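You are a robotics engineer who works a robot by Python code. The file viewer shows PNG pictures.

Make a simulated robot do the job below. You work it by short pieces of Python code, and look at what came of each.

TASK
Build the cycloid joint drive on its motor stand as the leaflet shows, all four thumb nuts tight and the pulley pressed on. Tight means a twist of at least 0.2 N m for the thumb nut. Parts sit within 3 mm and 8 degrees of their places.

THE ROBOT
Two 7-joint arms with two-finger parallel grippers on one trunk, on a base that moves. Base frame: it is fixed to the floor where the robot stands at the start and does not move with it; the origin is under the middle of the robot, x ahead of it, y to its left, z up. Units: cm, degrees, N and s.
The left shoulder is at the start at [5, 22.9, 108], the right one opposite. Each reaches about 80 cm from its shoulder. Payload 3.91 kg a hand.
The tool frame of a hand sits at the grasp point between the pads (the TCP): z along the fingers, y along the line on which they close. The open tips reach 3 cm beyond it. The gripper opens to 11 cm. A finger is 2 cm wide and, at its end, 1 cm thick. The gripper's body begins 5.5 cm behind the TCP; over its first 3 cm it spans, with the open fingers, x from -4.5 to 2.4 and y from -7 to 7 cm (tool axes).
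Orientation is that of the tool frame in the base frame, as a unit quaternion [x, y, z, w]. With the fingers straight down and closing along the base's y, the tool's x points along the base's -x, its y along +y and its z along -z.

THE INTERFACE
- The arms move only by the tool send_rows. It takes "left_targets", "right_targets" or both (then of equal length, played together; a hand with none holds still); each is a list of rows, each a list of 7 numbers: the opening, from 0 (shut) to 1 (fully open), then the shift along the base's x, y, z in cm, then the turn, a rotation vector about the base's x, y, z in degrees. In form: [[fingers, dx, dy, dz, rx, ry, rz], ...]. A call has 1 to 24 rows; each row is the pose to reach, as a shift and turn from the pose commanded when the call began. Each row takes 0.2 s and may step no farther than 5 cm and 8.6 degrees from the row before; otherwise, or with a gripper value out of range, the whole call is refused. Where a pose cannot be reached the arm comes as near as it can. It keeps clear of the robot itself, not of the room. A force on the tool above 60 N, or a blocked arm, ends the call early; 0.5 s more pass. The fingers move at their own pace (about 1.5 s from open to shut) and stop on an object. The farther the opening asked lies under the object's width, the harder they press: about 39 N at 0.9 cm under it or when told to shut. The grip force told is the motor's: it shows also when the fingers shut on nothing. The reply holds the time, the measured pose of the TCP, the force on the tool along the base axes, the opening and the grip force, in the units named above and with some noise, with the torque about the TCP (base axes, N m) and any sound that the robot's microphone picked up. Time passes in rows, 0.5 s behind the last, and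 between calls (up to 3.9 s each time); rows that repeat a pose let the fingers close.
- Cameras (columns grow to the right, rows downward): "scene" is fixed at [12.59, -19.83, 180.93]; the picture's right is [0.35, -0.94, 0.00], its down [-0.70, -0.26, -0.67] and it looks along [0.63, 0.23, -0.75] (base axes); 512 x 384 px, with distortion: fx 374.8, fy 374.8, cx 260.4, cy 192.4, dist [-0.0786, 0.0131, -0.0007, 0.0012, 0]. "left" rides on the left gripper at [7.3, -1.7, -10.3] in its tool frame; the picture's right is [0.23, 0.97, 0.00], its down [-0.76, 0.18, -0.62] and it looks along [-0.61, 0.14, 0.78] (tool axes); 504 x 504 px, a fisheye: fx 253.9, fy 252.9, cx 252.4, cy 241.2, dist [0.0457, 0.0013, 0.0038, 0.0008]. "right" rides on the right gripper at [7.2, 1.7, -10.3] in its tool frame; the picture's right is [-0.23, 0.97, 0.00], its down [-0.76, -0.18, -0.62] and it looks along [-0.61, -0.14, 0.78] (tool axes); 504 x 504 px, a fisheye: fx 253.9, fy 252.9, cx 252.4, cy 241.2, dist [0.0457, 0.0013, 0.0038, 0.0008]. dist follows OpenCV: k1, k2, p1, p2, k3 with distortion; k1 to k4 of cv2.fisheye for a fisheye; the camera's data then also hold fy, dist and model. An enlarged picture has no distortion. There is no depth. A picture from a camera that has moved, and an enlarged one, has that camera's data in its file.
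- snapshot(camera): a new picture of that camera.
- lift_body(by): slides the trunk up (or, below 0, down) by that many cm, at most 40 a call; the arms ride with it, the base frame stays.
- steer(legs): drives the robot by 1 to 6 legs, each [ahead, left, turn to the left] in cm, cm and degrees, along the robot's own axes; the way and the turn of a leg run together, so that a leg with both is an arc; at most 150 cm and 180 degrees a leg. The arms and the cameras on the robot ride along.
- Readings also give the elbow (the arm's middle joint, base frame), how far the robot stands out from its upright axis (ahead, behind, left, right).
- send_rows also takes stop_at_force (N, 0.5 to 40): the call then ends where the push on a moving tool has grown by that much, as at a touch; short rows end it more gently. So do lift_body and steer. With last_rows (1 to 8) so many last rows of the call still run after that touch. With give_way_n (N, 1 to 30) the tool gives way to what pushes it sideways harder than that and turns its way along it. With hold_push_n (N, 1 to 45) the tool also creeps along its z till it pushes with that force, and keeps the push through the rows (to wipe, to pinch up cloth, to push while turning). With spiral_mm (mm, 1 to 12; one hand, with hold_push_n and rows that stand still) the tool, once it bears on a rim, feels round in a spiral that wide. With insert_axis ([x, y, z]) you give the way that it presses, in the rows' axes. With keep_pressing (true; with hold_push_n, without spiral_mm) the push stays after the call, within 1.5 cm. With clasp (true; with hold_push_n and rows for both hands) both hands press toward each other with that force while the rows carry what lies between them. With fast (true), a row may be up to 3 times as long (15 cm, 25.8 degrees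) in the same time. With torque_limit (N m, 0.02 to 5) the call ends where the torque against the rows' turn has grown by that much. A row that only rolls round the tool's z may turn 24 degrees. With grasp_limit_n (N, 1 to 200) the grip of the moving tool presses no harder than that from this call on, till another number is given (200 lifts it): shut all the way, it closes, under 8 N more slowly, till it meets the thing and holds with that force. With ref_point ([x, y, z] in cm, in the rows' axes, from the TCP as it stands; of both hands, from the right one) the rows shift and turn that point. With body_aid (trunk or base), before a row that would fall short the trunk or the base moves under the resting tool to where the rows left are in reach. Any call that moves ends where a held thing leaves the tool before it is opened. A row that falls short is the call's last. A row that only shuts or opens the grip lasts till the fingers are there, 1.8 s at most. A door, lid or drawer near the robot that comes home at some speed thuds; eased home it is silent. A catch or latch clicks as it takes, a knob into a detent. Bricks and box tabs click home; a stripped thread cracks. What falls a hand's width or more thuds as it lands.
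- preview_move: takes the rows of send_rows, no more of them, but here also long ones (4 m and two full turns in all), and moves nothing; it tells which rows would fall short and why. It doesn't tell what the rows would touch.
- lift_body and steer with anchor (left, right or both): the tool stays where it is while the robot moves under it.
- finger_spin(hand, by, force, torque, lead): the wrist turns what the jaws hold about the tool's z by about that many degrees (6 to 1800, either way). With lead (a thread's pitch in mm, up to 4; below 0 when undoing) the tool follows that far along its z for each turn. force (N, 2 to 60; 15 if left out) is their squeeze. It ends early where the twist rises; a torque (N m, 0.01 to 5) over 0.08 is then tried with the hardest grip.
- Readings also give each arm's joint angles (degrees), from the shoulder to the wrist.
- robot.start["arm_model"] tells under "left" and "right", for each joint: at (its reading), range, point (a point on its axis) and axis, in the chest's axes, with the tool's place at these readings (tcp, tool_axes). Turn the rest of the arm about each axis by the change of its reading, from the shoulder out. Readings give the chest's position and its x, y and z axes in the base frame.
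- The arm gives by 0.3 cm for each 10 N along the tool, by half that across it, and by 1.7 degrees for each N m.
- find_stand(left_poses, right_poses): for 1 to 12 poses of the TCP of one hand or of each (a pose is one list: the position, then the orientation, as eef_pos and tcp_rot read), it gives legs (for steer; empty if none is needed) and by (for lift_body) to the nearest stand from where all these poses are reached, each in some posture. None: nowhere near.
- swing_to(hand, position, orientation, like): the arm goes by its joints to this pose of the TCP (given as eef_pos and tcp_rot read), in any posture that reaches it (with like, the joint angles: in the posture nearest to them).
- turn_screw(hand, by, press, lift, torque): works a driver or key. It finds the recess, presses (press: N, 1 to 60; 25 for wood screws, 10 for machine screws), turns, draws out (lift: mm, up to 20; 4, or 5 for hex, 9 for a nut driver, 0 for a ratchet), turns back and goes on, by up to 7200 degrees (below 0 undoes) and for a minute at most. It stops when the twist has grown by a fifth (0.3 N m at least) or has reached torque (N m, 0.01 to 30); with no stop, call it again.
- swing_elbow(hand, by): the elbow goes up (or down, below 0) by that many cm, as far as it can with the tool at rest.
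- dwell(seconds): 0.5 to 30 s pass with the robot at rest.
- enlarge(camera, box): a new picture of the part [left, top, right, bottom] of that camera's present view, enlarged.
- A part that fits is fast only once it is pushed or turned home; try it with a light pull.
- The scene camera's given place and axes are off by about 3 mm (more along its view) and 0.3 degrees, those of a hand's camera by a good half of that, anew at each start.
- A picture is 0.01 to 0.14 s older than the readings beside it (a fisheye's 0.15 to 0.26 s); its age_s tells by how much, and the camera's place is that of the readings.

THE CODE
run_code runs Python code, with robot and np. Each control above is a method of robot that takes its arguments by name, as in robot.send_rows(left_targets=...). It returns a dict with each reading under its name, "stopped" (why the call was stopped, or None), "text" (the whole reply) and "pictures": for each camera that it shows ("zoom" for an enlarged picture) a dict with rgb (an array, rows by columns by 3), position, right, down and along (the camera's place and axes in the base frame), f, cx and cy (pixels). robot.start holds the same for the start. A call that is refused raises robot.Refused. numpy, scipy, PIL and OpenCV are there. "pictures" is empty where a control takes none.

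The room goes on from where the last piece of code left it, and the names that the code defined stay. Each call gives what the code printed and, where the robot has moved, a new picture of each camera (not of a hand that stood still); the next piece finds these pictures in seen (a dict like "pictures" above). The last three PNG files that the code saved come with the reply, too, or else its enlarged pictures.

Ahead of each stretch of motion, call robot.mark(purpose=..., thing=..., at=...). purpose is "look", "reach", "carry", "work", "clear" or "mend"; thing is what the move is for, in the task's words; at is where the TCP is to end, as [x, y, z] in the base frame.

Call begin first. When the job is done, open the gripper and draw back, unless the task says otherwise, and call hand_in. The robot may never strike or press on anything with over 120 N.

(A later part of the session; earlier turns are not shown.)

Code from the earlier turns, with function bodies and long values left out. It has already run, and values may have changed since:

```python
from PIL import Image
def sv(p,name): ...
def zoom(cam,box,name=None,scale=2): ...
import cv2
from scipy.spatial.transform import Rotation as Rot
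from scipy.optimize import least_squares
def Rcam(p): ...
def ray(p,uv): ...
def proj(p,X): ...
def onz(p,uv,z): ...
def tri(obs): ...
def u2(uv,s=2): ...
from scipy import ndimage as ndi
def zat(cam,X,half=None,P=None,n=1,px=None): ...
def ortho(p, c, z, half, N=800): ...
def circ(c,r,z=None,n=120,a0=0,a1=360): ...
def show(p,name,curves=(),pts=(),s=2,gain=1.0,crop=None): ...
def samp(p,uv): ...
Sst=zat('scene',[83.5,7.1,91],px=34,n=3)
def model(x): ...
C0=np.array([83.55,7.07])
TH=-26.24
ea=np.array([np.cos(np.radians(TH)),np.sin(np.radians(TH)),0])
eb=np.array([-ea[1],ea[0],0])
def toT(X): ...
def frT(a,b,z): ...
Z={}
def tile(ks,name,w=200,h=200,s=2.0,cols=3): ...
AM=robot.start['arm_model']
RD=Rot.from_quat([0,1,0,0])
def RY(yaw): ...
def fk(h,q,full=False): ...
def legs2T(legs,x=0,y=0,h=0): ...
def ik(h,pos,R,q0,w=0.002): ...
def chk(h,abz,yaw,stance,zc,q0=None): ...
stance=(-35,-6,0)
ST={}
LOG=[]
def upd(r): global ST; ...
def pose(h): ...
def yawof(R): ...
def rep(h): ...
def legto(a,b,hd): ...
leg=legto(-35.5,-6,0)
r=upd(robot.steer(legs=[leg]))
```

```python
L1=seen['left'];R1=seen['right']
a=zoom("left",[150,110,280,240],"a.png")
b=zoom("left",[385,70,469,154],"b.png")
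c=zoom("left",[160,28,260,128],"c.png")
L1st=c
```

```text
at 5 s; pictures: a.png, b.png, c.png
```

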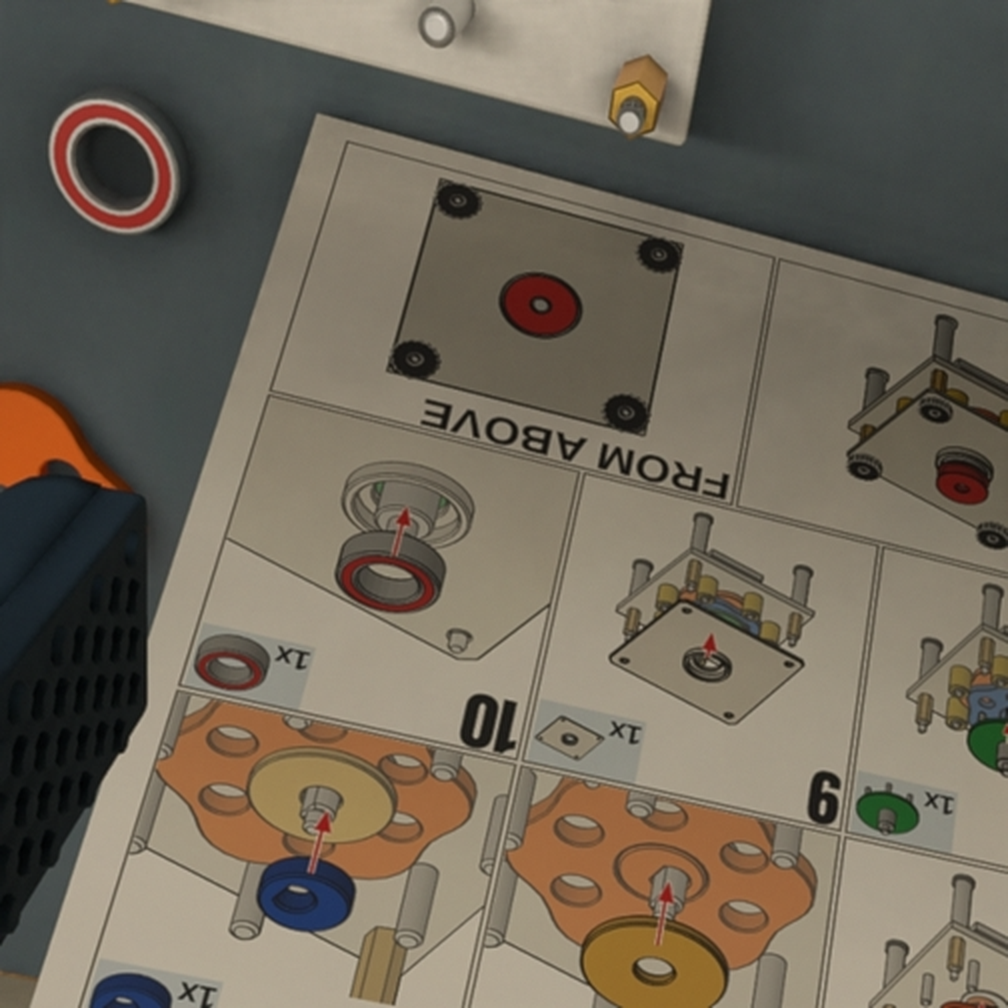

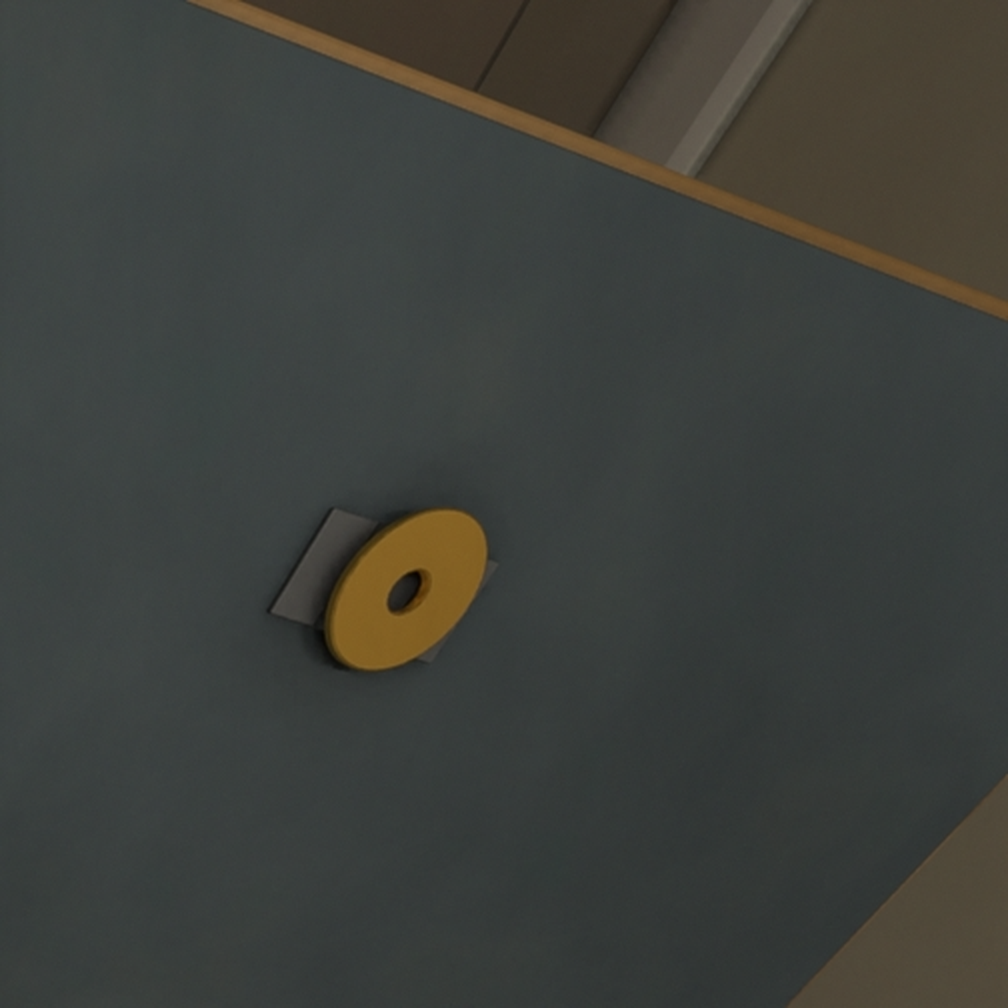

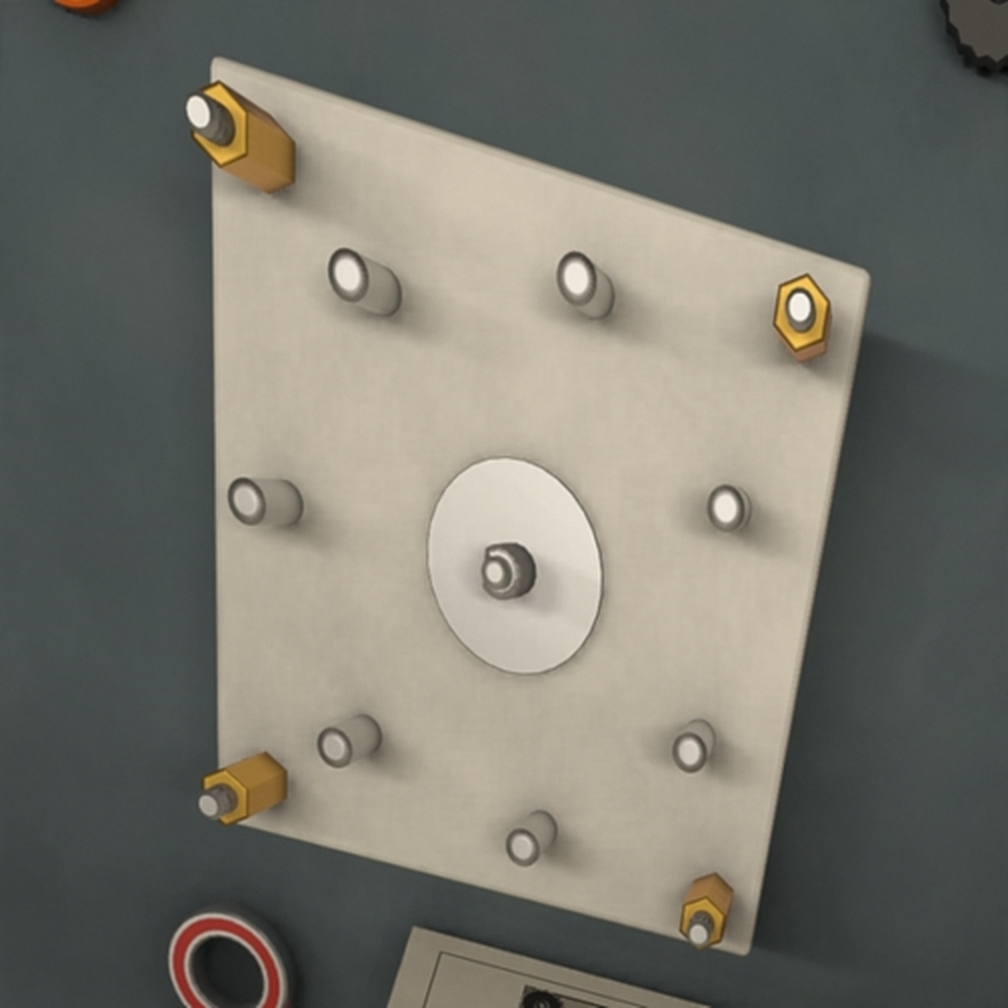

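```python
R1st=zoom("right",[345,28,449,132],"a.png")
b=zoom("right",[340,200,504,300],"b.png")
c=zoom("left",[350,150,504,300],"c.png")
```

```text
at 5 s; pictures: a.png, b.png, c.png
```

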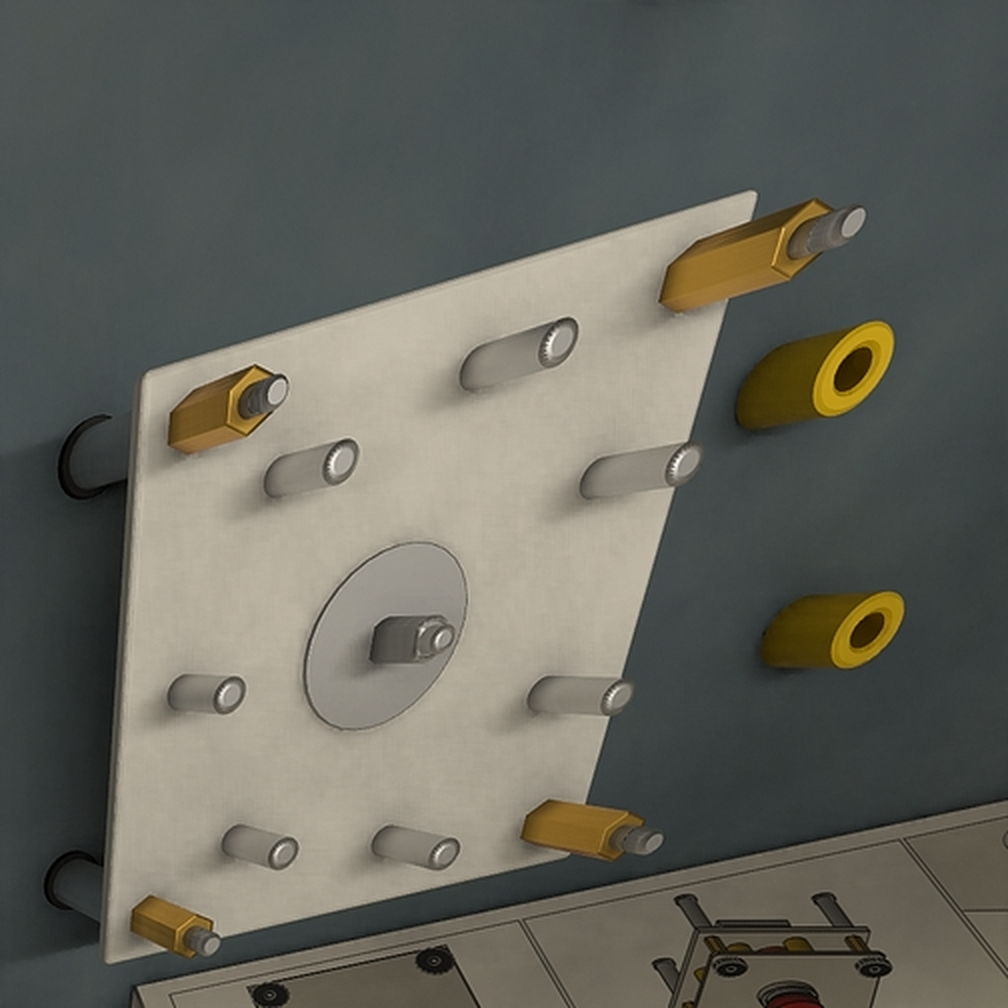

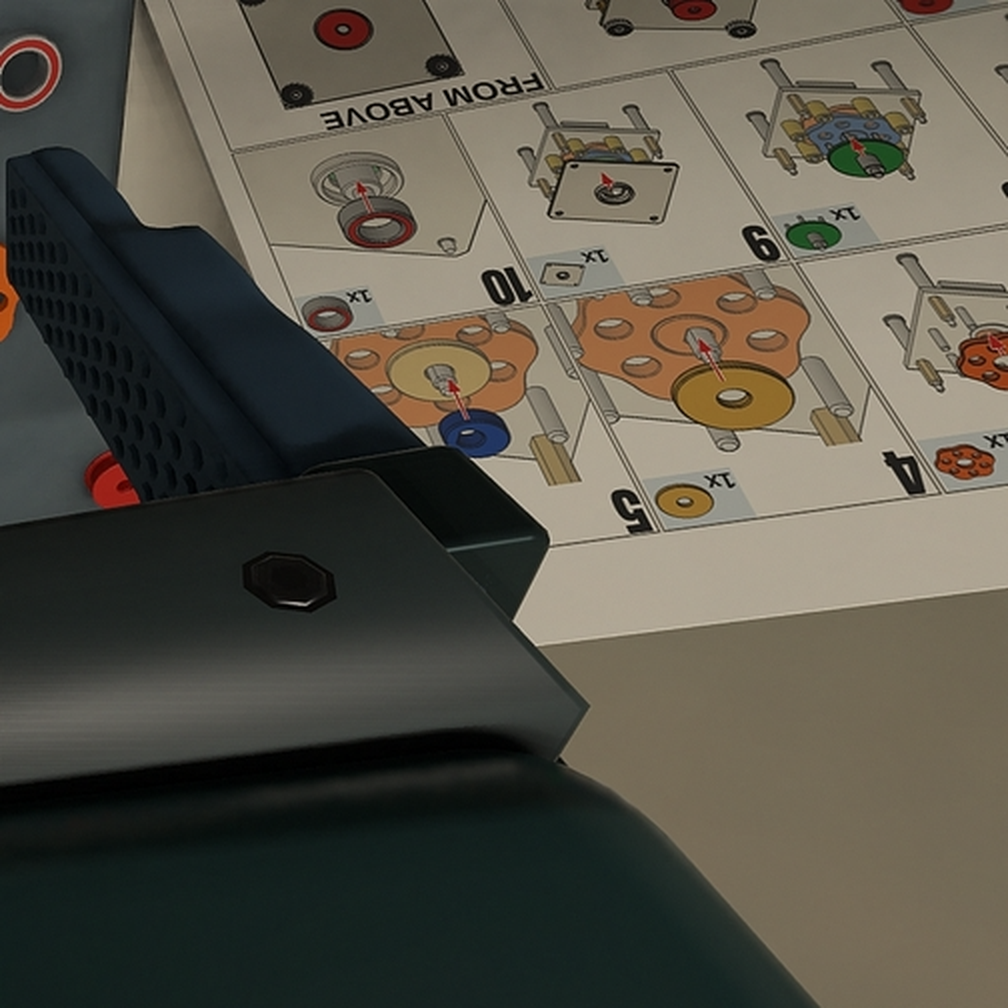

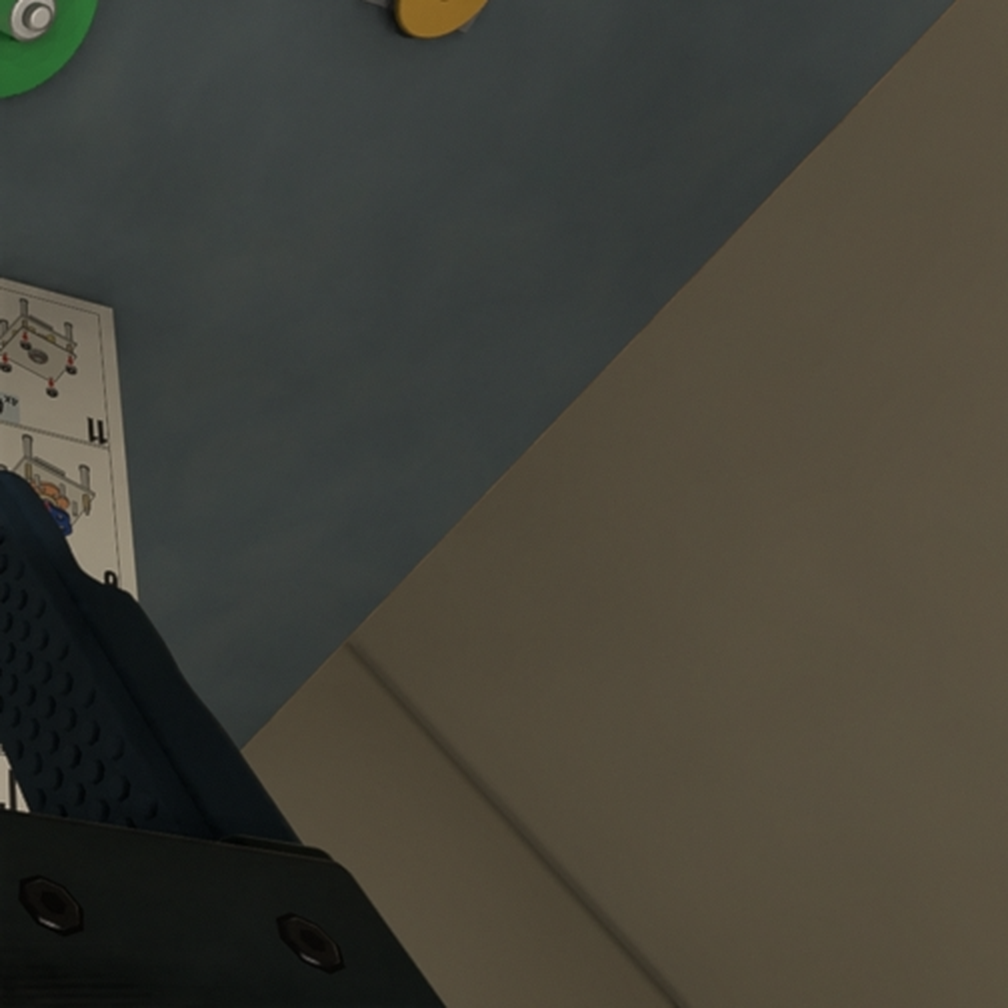

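```python
Lo=u2([(245,500),(334,746),(523,846),(689,751),(727,508),(575,278),(347,274),(495,573),(199,111),(211,804),(699,933),(799,307)])
Ro=u2([(230,694),(283,851),(444,851),(618,696),(684,465),(559,342),(341,463),(442,636),(278,388),(210,944),(653,840),(853,220)])
So=u2([(814,481),(884,331),(776,199),(573,179),(422,283),(433,440),(609,531),(644,351),(633,593),(1015,311),(654,40),(274,294)],2.5)
for i in range(12):
    X,e=tri([(L1st,Lo[i]),(R1st,Ro[i])]);X2,e2=tri([(L1st,Lo[i]),(R1st,Ro[i]),(Sst,So[i])])
    print(i,toT(X),np.round(e,2),toT(X2),np.round(e2,2))
def smodel(x,Rp=5.2,Rs=5.6*2**.5,dsh=-0.15,dst=1.4):
    a,b,z,t=x[:4]
    A=np.radians(t-90+np.arange(7)*360/7);B=np.radians(t-135+90*np.arange(4))
    P=[frT(a+Rp*np.cos(k),b+Rp*np.sin(k),z) for k in A]+[frT(a,b,z+dsh)]+[frT(a+Rs*np.cos(k),b+Rs*np.sin(k),z+dst) for k in B]
    return np.array(P)
for nm,p,o in(('L',L1st,Lo),('R',R1st,Ro),('S',Sst,So)):
    s=least_squares(lambda x:(proj(p,smodel(x,Rs=x[4],dsh=x[5],dst=x[6]))-o).ravel(),[0,0,96,0,7.92,-.15,1.4]);print(nm,s.x,s.fun.std())
```

```text
0 [-0.663 -5.704 95.525] [0.21 0.21] [-0.609 -5.702 96.068] [0.18 0.39 0.26]
1 [ 3.418 -3.712 95.463] [0.21 0.21] [ 3.434 -3.725 96.024] [0.16 0.41 0.29]
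2 [ 4.414  0.748 95.451] [0.21 0.21] [ 4.433  0.68  96.02 ] [0.15 0.42 0.32]
3 [ 1.585  4.269 95.535] [0.18 0.18] [ 1.622  4.174 96.073] [0.14 0.38 0.28]
4 [-2.935  4.286 95.499] [0.18 0.18] [-2.849  4.177 96.061] [0.15 0.37 0.27]
5 [-5.775  0.675 95.571] [0.21 0.21] [-5.668  0.613 96.124] [0.18 0.39 0.24]
6 [-4.743 -3.743 95.537] [0.19 0.19] [-4.65  -3.756 96.092] [0.18 0.37 0.24]
7 [-0.683 -0.443 95.322] [0.23 0.23] [-0.623 -0.497 95.902] [0.18 0.42 0.28]
8 [-6.326 -6.103 97.014] [0.23 0.23] [-6.209 -6.111 97.518] [0.21 0.39 0.23]
9 [ 5.023 -6.055 96.834] [0.18 0.18] [ 5.023 -6.041 97.335] [0.13 0.37 0.28]
10 [ 4.952  5.23  96.994] [0.2 0.2] [ 4.971  5.137 97.432] [0.12 0.37 0.27]
11 [-6.336  5.16  97.063] [0.22 0.22] [-6.215  5.041 97.595] [0.19 0.4  0.25]
L [-0.493 -0.417 95.825  0.209  7.928 -0.204  1.374] 0.37375660519966997
R [-0.908 -0.565 95.703 -0.01   7.973 -0.155  1.505] 0.4804270676035953
S [-0.305 -0.337 96.063 -0.014  7.914 -0.149  1.391] 0.24860490724835702
at 5 s; pictures: none, as the robot has not moved
```

```python
def relcam(p,pos,R):
    return R.inv().apply(p['position']-pos), (R.inv().as_matrix()@Rcam(p).T).T
for h in('left','right'):
    s0=robot.start
    print(h,relcam(s0['pictures'][h],np.array(s0[h+'_eef_pos']),Rot.from_quat(s0[h+'_tcp_rot'])))
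    print(h,relcam(seen[h],*pose(h)))
for i in range(3):
    r=robot.snapshot(camera='right');print(r['text'],r.keys());p=r['pictures']['right'];print(repr(p['position']),p['right'].tolist(),p['along'].tolist())
r=robot.preview_move(right_targets=[[0.4,0,0,-10,0,0,0]]);print(r)
```

```text
left (array([  7.109,  -1.69 , -10.284]), array([[ 0.228,  0.974, -0.001],
       [-0.762,  0.178, -0.623],
       [-0.606,  0.143,  0.783]]))
left (array([  7.19 ,  -1.599, -10.255]), array([[ 0.229,  0.973,  0.001],
       [-0.761,  0.179, -0.624],
       [-0.607,  0.142,  0.782]]))
right (array([  7.223,   1.776, -10.364]), array([[-0.225,  0.974,  0.001],
       [-0.763, -0.175, -0.622],
       [-0.606, -0.141,  0.783]]))
right (array([  7.349,   1.857, -10.37 ]), array([[-0.228,  0.974,  0.003],
       [-0.762, -0.177, -0.623],
       [-0.606, -0.144,  0.782]]))
taken dict_keys(['stopped', 'text', 'taken', 'pictures'])
array([ 68.57, -10.65, 132.56]) [0.6271, 0.779, 0.0018] [0.486, -0.3894, -0.7825]
taken dict_keys(['stopped', 'text', 'taken', 'pictures'])
array([ 68.57, -10.65, 132.56]) [0.6271, 0.779, 0.0018] [0.486, -0.3894, -0.7825]
taken dict_keys(['stopped', 'text', 'taken', 'pictures'])
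array([ 68.57, -10.65, 132.56]) [0.6271, 0.779, 0.0018] [0.486, -0.3894, -0.7825]
{'stopped': None, 'text': 'every row is in reach', 'every row is in reach': '', 'pictures': {}}
at 5 s; pictures: scene
```

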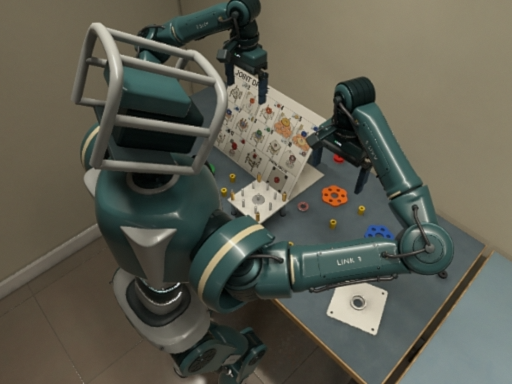

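```python
MS={'left':[],'right':[]}
def addms(h,p,pos,R): MS[h].append(relcam(p,pos,R))
for h in MS:
    addms(h,robot.start['pictures'][h],np.array(robot.start[h+'_eef_pos']),Rot.from_quat(robot.start[h+'_tcp_rot']))
    addms(h,{'left':L1,'right':R1}[h],*pose(h))
MN={}
def setmn():
    mir=np.diag([1,-1,1]);fl=np.diag([-1,1,1])
    ts=[m[0] for m in MS['right']]+[mir@m[0] for m in MS['left']]
    Rs=[m[1] for m in MS['right']]+[fl@m[1]@mir for m in MS['left']]
    t=np.mean(ts,0);R=Rot.from_matrix(Rs).mean().as_matrix()
    MN['right']=(t,R);MN['left']=(mir@t,fl@R@mir)
setmn();print(MN)
def handof(h,p):
    t,Rm=MN[h];R=Rcam(p).T@Rm
    return p['position']-R@t,Rot.from_matrix(R)
CAM={}
def snap(h):
    CAM[h]=robot.snapshot(camera=h)['pictures'][h];return CAM[h]
def cur(h): return handof(h,snap(h))
YAW={'left':0.,'right':0.};OPEN={'left':1.,'right':1.}
def state(h):
    p,R=cur(h);y=yawof(R);y=YAW[h]+(y-YAW[h]+180)%360-180
    tl=(R*RY(y).inv()).as_rotvec(degrees=True)
    return np.r_[toT(p),y,OPEN[h]*11,tl@ea,tl@eb],p,R
def ori(s): return Rot.from_rotvec(s[5]*ea+s[6]*eb,degrees=True)*RY(s[3])
def dense(s0,wps,rad=3.0,v=4.2,w=8.0):
    W=[s0]+[np.r_[x,np.zeros(7-len(x))].astype(float) for x in wps]
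    cost=lambda d:max(np.linalg.norm(d[:3])/v,np.linalg.norm(d[[3,5,6]])/w,abs(d[4])/1.6,1e-4)
    P=[W[0]]
    for i in range(1,len(W)-1):
        d0=W[i]-W[i-1];d1=W[i+1]-W[i]
        f0=min(0.45,rad/max(np.linalg.norm(d0[:3]),1e-6));f1=min(0.45,rad/max(np.linalg.norm(d1[:3]),1e-6))
        A=W[i]-f0*d0;B=W[i]+f1*d1
        for t in np.linspace(0,1,9): P.append((1-t)**2*A+2*t*(1-t)*W[i]+t*t*B)
    P.append(W[-1]);P=np.array(P)
    c=np.r_[0,np.cumsum([cost(d) for d in np.diff(P,axis=0)])]
    return P,c
def prof(N):
    k=min(3,max(1,N//3));vv=np.minimum(1,np.minimum((np.arange(N)+1)/(k+0.5),(N-np.arange(N))/(k+0.5)))
    return np.cumsum(vv)/vv.sum(),vv.sum()
def mkrows(specs,n=None,**kw):
    D={}
    for h,wps in specs.items():
        s0,p0,R0=state(h);D[h]=(s0,p0,R0)+dense(s0,wps,**kw)
    cm=max(d[4][-1] for d in D.values());N=n or 1
    while prof(N)[1]<cm: N+=1
    u=prof(N)[0];out={};ends={}
    for h,(s0,p0,R0,P,c) in D.items():
        S=np.stack([np.interp(u*c[-1],c,P[:,j]) for j in range(7)],1);out[h]=(p0,R0,S)
    return out,N
def torows(p0,R0,S):
    rows=[];prev=np.zeros(3)
    for s in S:
        rv=(ori(s)*R0.inv()).as_rotvec(degrees=True);nr=np.linalg.norm(rv)
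        if nr>1e-6:
            alt=rv*(nr-360)/nr
            if np.linalg.norm(alt-prev)<np.linalg.norm(rv-prev): rv=alt
        prev=rv
        rows.append([float(np.clip(s[4]/11,0,1))]+[round(float(x),4) for x in np.r_[frT(*s[:3])-p0,rv]])
    return rows
def send(rows,**kw):
    r=upd(robot.send_rows(**{h+'_targets':v for h,v in rows.items()},**kw))
    for h in rows:
        OPEN[h]=rows[h][-1][0]
        p=snap(h);addms(h,p,*pose(h))
    return r
def extra(r):
    skip=('time','left_','right_','trunk','robot x','stands','chest')
    return ' | '.join(l for l in r['text'].split('\n') if not l.startswith(skip))
def show_state(h):
    s=state(h)[0];YAW[h]=s[3]
    print(h,'pos',s[:3],'yaw %.2f'%s[3],'tilt',np.round(s[5:],2),'w',ST[h+'_width'],'gf',ST[h+'_finger_force'],'F',np.round(toT(np.r_[C0,0]+ST[h+'_force']),1),'M',ST[h+'_moment'],'q',np.round(ST[h+'_joint angles']),'el',np.round(toT(ST[h+'_elbow'])))
def go(left=None,right=None,n=None,rad=3.0,v=4.2,w=8.0,pre=False,hold=0,**kw):
    specs={h:x for h,x in(('left',left),('right',right)) if x is not None}
    out,N=mkrows(specs,n=n,rad=rad,v=v,w=w)
    if pre:
        idx=np.unique(np.linspace(0,N-1,min(N,24)).round().astype(int))
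        r=robot.preview_move(**{h+'_targets':torows(p0,R0,S[idx]) for h,(p0,R0,S) in out.items()});print('N',N,r['text']);return r
    out={h:(p0,R0,np.vstack([S]+[S[-1:]]*hold)) for h,(p0,R0,S) in out.items()};N+=hold
    nc=int(np.ceil(N/24));cuts=np.linspace(0,N,nc+1).round().astype(int)
    for i in range(nc):
        rows={}
        for h,(p0,R0,S) in out.items():
            if i>0: p0=frT(*S[cuts[i]-1][:3]);R0=ori(S[cuts[i]-1])
            rows[h]=torows(p0,R0,S[cuts[i]:cuts[i+1]]);YAW[h]=S[cuts[i+1]-1][3]
        r=send(rows,**kw)
        if extra(r): print('>>',extra(r))
        if r['stopped']: break
    for h in specs: show_state(h)
    return r
def mark(purpose,thing,abz): robot.mark(purpose=purpose,thing=thing,at=[round(float(x),2) for x in frT(*abz[:3])])
Lw=[(-4,47,116,70,5.4)];Rw=[(-9.0,-12.4,95,-140,4.0)]
go(left=Lw,right=Rw,pre=True)
```

```text
{'right': (array([  7.218,   1.73 , -10.318]), array([[-0.228,  0.974,  0.001],
       [-0.762, -0.177, -0.623],
       [-0.606, -0.142,  0.782]])), 'left': (array([  7.218,  -1.73 , -10.318]), array([[ 0.228,  0.974, -0.001],
       [-0.762,  0.177, -0.623],
       [-0.606,  0.142,  0.782]]))}
N 21 left hand would fall short: row 17, 18, 19, 20, 21 (row 17: joint 1, 6 at its end (1 is at the shoulder); short by 0.5 cm and 1.0 degrees; another posture of the arm reaches the last pose; with body_aid the robot looks for a place from which the rows are in reach)
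at 5 s; pictures: scene
```

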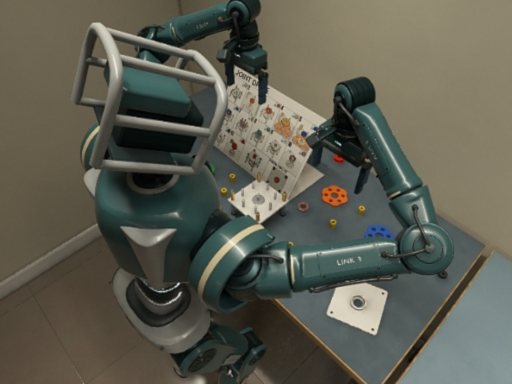

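```python
for wp in ([(-4,47,112,70,5.4)],[(-5,46.5,108,70,5.4)],[(-6,46,104,70,5.4)],[(-4,47,112,70,5.4),(-7.6,46,96,70,5.4),(-7.6,46,90,70,5.4)],[(-5,46.5,108,70,5.4),(-7.6,46,90,70,5.4)]):
    go(left=wp,pre=True)
```

```text
N 13 every row is in reach
N 13 every row is in reach
N 14 every row is in reach
N 18 every row is in reach
N 18 every row is in reach
at 5 s; pictures: scene
```

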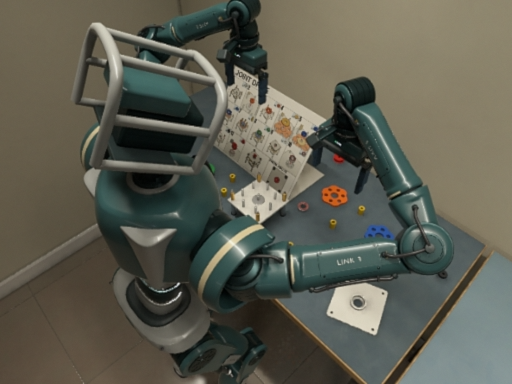

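```python
Lw=[(-5,46.5,110,70,5.4)]
mark("reach","orange cam",Rw[0])
r=go(left=Lw,right=Rw)
```

```text
>> left joints allow a turn about the tool's z of: [70.0, -270.0] | right joints allow a turn about the tool's z of: [110.0, -240.0]
left pos [ -4.908  46.358 110.078] yaw 69.80 tilt [0.13 0.02] w 5.4 gf 0.1 F [ 0.2  0.4 -0.6] M [0.0, 0.0, 0.0] q [ 118.   99.  -99.  106.  -89.  110. -103.] el [-33.  48. 119.]
right pos [ -8.679 -12.339  95.007] yaw -139.89 tilt [0.03 0.07] w 4.05 gf 0.1 F [0.8 0.4 0.6] M [0.0, 0.0, 0.0] q [  93.   27. -108.  134. -100.   76.   68.] el [ -2. -40. 121.]
at 10 s; pictures: scene, right, left
```

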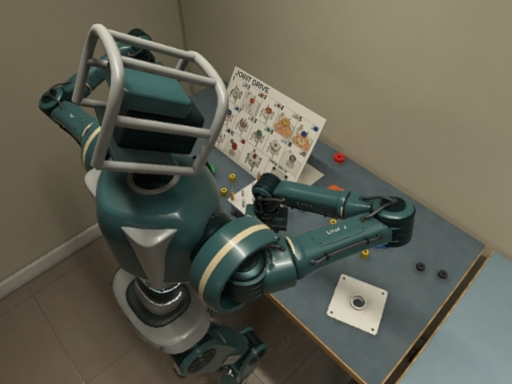

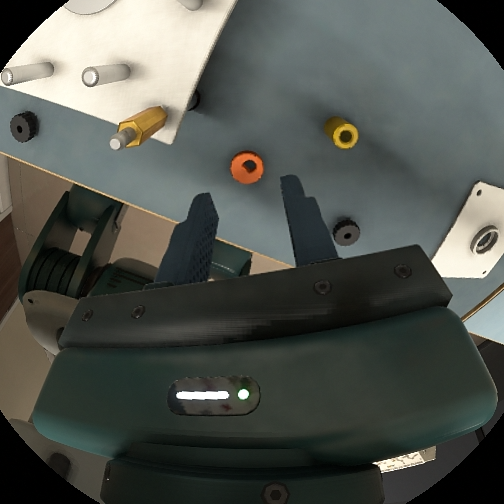

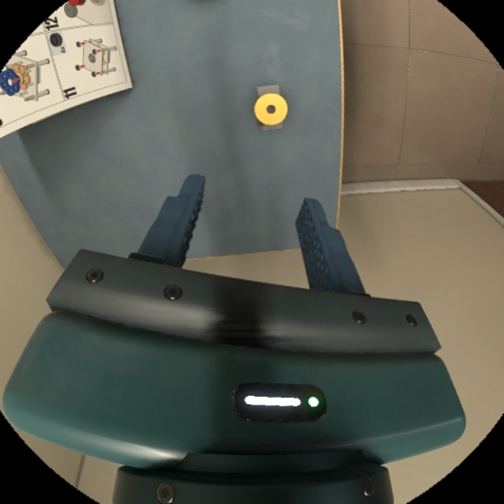

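```python
print(toT(ST['right_eef_pos']),toT(ST['left_eef_pos']),ST['chest position'],ST['robot x, y, heading'])
R2=CAM['right'];L2=CAM['left']
R2c=zoom("right",[185,125,309,249],"a.png")
L2w=zoom("left",[229,67,313,151],"b.png")
c=zoom("left",[0,80,140,220],"c.png")
```

```text
[ -8.84  -12.351  95.01 ] [ -4.888  46.467 110.13 ] [49.28, 17.61, 120.63] [49.27, 17.74, -25.8]
at 10 s; pictures: a.png, b.png, c.png
```

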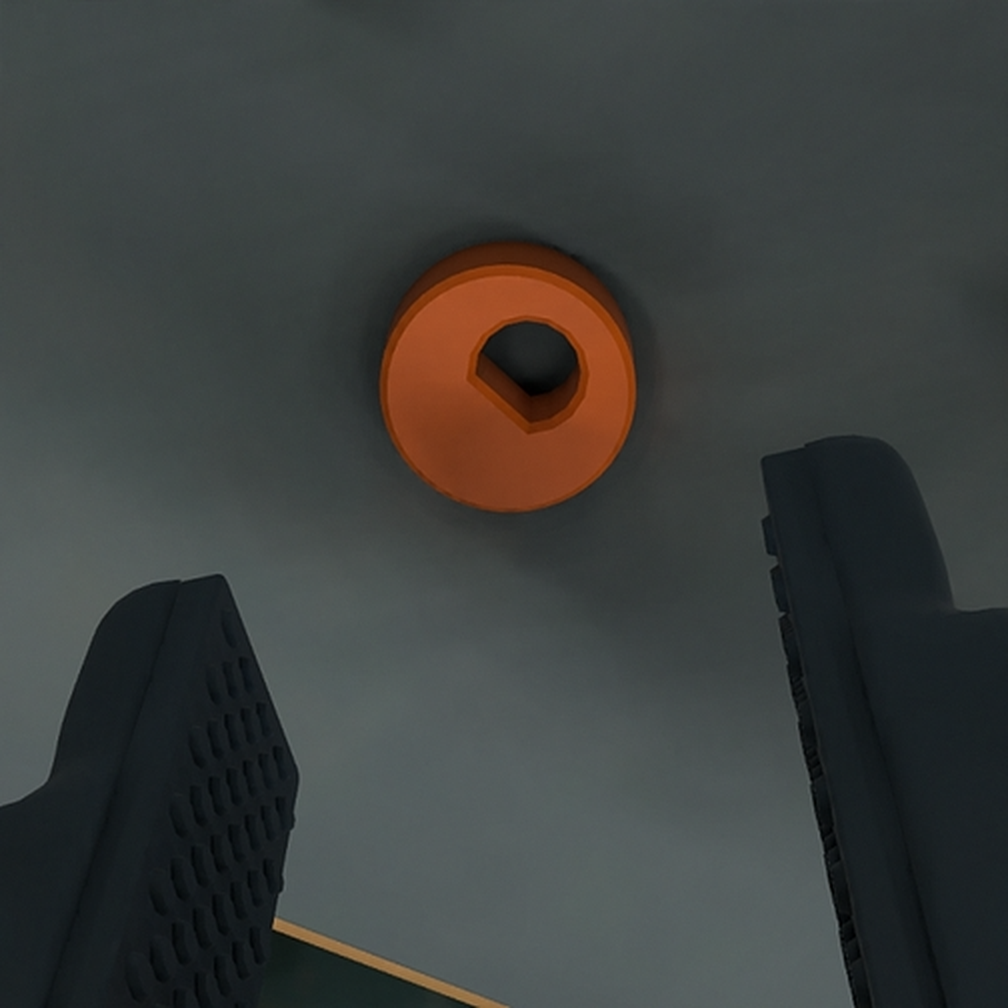

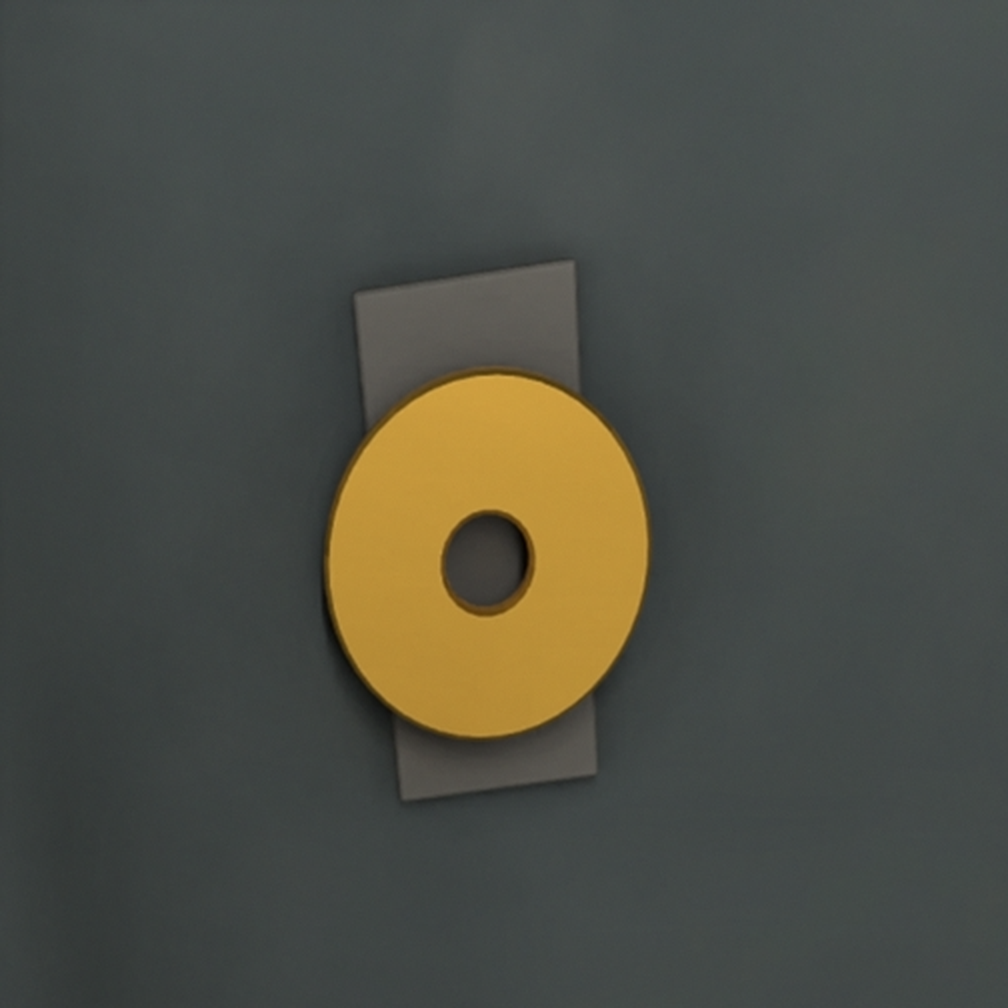

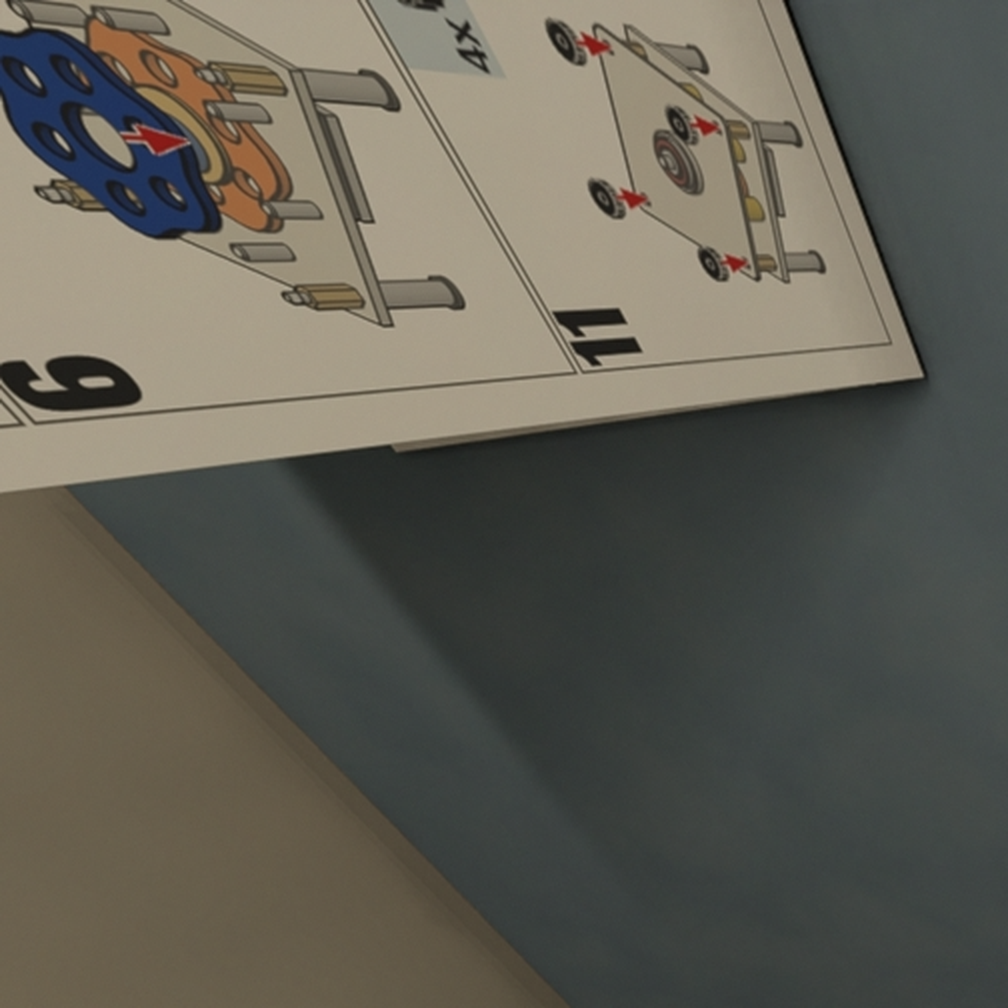

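```python
def grad_img(p,sig=0.8):
    im=np.asarray(p['rgb'],np.float32)
    return np.sqrt(ndi.gaussian_filter(im,(sig,sig,0))+8)
def sampi(im,uv):
    sh=uv.shape[:-1];uv=uv.reshape(-1,2)
    ok=(uv[:,0]>0)&(uv[:,1]>0)&(uv[:,0]<im.shape[1]-1)&(uv[:,1]<im.shape[0]-1)
    v=np.stack([ndi.map_coordinates(im[...,k],[uv[:,1],uv[:,0]],order=1,mode='nearest') for k in range(3)],-1)
    return v.reshape(*sh,3),ok.reshape(sh)
def fitc(p,c,r,search=0.3,band=0.06,free=False,arcs=None,pol=0,wch=None,n=72):
    """circle of radius r in the horizontal plane through c (base frame). pol +1: brighter inside"""
    c=np.array(c,float);im=grad_img(p)
    A=np.radians(np.linspace(0,360,n,endpoint=False)) if arcs is None else np.radians(np.concatenate([np.arange(a0,a1,360/n) for a0,a1 in arcs]))
    U=np.c_[np.cos(A),np.sin(A),0*A]
    pix=np.linalg.norm(c-p['position'])/p['f'];dl=max(pix*0.9,0.008)
    def edge(a,b):
        d=a-b
        if wch is not None: return d@np.array(wch)
        return np.linalg.norm(d,axis=-1) if pol==0 else pol*d.sum(-1)/1.7
    if search>0:
        st=max(pix,search/14);g=np.arange(-search,search+1e-6,st)
        G=np.stack(np.meshgrid(g,g,[0.],indexing='ij'),-1).reshape(-1,1,3)
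        d2=max(dl,st*0.7)
        a,ok=sampi(im,proj(p,(c+G+U*(r-d2)).reshape(-1,3)));b,ok2=sampi(im,proj(p,(c+G+U*(r+d2)).reshape(-1,3)))
        e=(edge(a,b)*ok*ok2).reshape(len(G),-1);sc=(np.sign(e)*np.sqrt(np.abs(e))).mean(1);c=c+G[np.argmax(sc),0]
    rr=r
    for it in range(3):
        bd=max(band,pix*1.2);t=np.linspace(-bd,bd,25)
        X=c+U[:,None,:]*(rr+t)[None,:,None]
        a,ok=sampi(im,proj(p,(X-U[:,None]*dl).reshape(-1,3)));b,_=sampi(im,proj(p,(X+U[:,None]*dl).reshape(-1,3)))
        e=(edge(a,b)*ok).reshape(len(U),-1);k=e.argmax(1);w=e.max(1)
        good=(k>0)&(k<24)&(w>0.25*np.median(w))&(w>0)
        if good.sum()<6: break
        ee=np.clip(e-0.7*w[:,None],0,None)*(np.abs(np.arange(25)[None]-k[:,None])<=5);tt=(ee*t).sum(1)/np.maximum(ee.sum(1),1e-9)
        P=(c+U*(rr+tt)[:,None])[good]
        f=lambda x:np.hypot(P[:,0]-x[0],P[:,1]-x[1])-(x[2] if free else r)
        s=least_squares(f,[c[0],c[1],rr],loss='soft_l1',f_scale=max(pix*0.3,0.004))
        c[:2]=s.x[:2];rr=s.x[2] if free else r;res=np.median(np.abs(s.fun))
    fitc.info=(round(float(rr),3),int(good.sum()),len(U),round(float(res),4) if good.sum()>=6 else None)
    return c
def tile_fit(items,name,N=260,cols=5):
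    ims=[]
    for p,c,r in items:
        half=r*1.7;im=ortho(p,c,c[2],half,N).astype(float);im=(im*min(3,230/max(np.percentile(im,99),1))).clip(0,255).astype(np.uint8).copy()
        for a in np.radians(np.arange(0,360,15)):
            cv2.circle(im,(int(round((N-1)/2+np.cos(a)*N/2*r/half)),int(round((N-1)/2+np.sin(a)*N/2*r/half))),1,(0,255,0),-1)
        ims.append(im)
    while len(ims)%cols: ims.append(np.zeros_like(ims[0]))
    Image.fromarray(np.vstack([np.hstack(ims[i:i+cols]) for i in range(0,len(ims),cols)])).save(name)
c=fitc(R2c,onz(R2c,u2((508,392)),86.8),1.22,free=True,pol=1,band=0.03);print(toT(c),fitc.info)
items=[(R2c,c,fitc.info[0])]
R2z={}
for nm,uv,z,r in (('r4',(345,134),88.9,0.42),('n2',(347,233),87.4,0.3),('n1',(20,127),87.4,0.3),('k6',(90,76),95.9,0.28),('k5',(7,76),95.9,0.28),('sNR',(116,143),97.3,0.22)):
    R2z[nm]=zat('right',onz(R2,uv,z),px=42,P=R2)
    c=fitc(R2z[nm],onz(R2,uv,z),r,free=True,search=0.2,band=0.04);print(nm,toT(c),fitc.info);items.append((R2z[nm],c,fitc.info[0]))
tile_fit(items,'a.png',cols=4,N=300)
```

```text
[ -9.015 -12.046  86.8  ] (1.221, 58, 72, 0.0015)
r4 [ -2.91  -16.422  88.9  ] (0.42, 72, 72, 0.0008)
n2 [-10.219 -23.008  87.4  ] (0.334, 72, 72, 0.002)
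n1 [-12.846   8.085  87.4  ] (0.335, 72, 72, 0.0061)
k6 [-4.501 -3.433 95.9  ] (0.271, 67, 72, 0.0124)
k5 [-5.516  1.022 95.9  ] (0.279, 59, 72, 0.0085)
sNR [-6.068 -5.752 97.3  ] (0.201, 72, 72, 0.0011)
at 10 s; pictures: a.png
```

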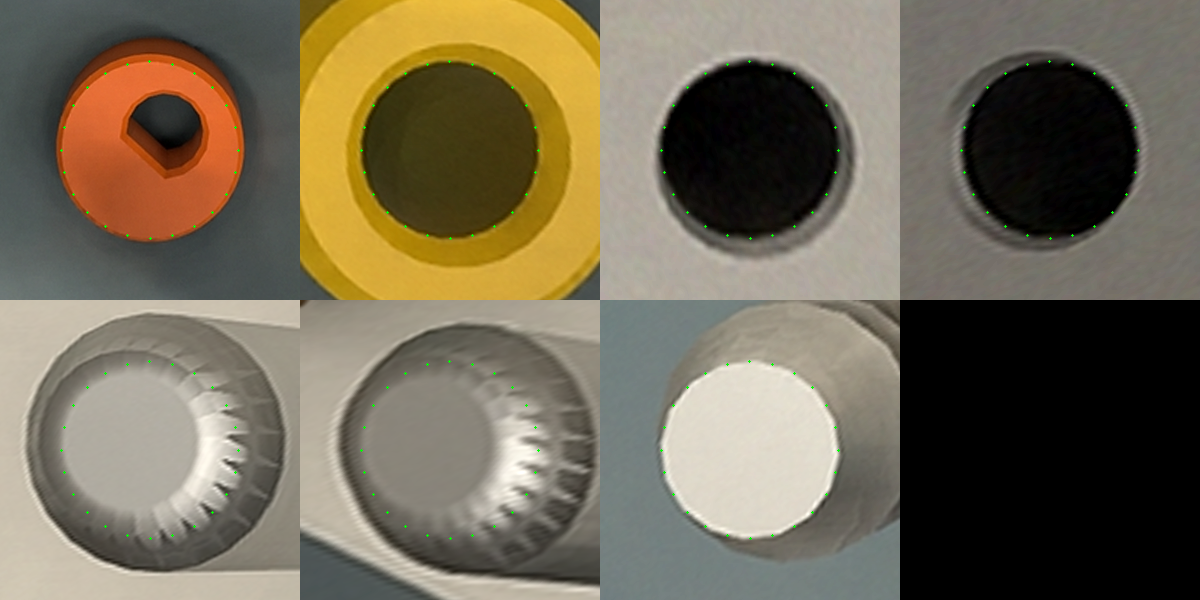

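```python
OBS=[]  # (cam, picture, name, uv, sigma_px)
def addobs(cam,p,name,c,sig=None):
    OBS.append((cam,{k:v for k,v in p.items() if k!='rgb'},name,proj(p,c),sig or 0.4))
for nm,(p,c,r) in zip(['ocam','r4','n2','n1','k6','k5','s0'],items):
    if nm[0]!='k': addobs('right',p,nm,c)
it2=[]
for cam,p,o in (('right',R1st,Ro),('left',L1st,Lo),('scene',Sst,So)):
    for i in range(4):
        c=fitc(p,onz(p,o[8+i],97.3),0.2,search=0.06,band=0.04,pol=1) if cam!='scene' else onz(p,o[8+i],97.3)
        addobs(cam,p,'s%d'%i,c,0.4 if cam!='scene' else 0.6);it2.append((p,c,0.2))
FE={'ocam':(86.8,1.27,(-9,-12.3)),'r4':(88.8,0.42,(-3,-16.6)),'n2':(87.4,0.335,(-10.3,-23.2)),'n1':(87.4,0.335,(-13,7.8))}
for cam,P in (('right',R1),('left',L1),('scene',None)):
    for nm,(z,r,ab) in FE.items():
        p=P if P is not None else Z[nm]
        c=fitc(p,frT(*ab,z),r,search=0.7,band=0.05,pol=1 if nm=='ocam' else -1) if nm!='ocam' else fitc(p,frT(*ab,z),r,search=0.7,band=0.05,wch=[1,0,-0.5])
        print(cam,nm,toT(c),fitc.info);it2.append((p,c,r))
        addobs(cam,p,nm,c,0.25 if cam!='scene' else 0.6)
tile_fit(it2,'a.png',cols=8,N=170)
p0,R0=handof('right',R2c)
for uv,y in (((222,575),-2.02),((298,778),-2.02),((762,458),2.02)):
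    d=R0.inv().apply(ray(R2c,u2(uv)));o=R0.inv().apply(R2c['position']-p0);print(o+d*(3-o[2])/d[2])
```

```text
right ocam [ -9.55  -12.623  86.8  ] (1.27, 72, 72, 0.056)
right r4 [ -3.479 -17.113  88.8  ] (0.42, 72, 72, 0.0725)
right n2 [-10.837 -23.601  87.4  ] (0.335, 72, 72, 0.0357)
right n1 [-13.403   7.554  87.4  ] (0.335, 72, 72, 0.0425)
left ocam [ -9.023 -12.268  86.8  ] (1.27, 72, 72, 0.0828)
left r4 [ -2.928 -16.755  88.8  ] (0.42, 72, 72, 0.0687)
left n2 [-10.27  -23.259  87.4  ] (0.335, 72, 72, 0.0128)
left n1 [-12.947   7.778  87.4  ] (0.335, 72, 72, 0.0318)
scene ocam [ -8.867 -12.103  86.8  ] (1.27, 40, 72, 0.0098)
scene r4 [ -2.857 -16.678  88.8  ] (0.42, 72, 72, 0.0093)
scene n2 [-10.155 -23.18   87.4  ] (0.335, 72, 72, 0.0073)
scene n1 [-12.721   8.085  87.4  ] (0.335, 72, 72, 0.0109)
[ 1.086 -2.329  3.   ]
[-0.845 -2.333  3.   ]
[1.087 1.911 3.   ]
at 10 s; pictures: a.png
```

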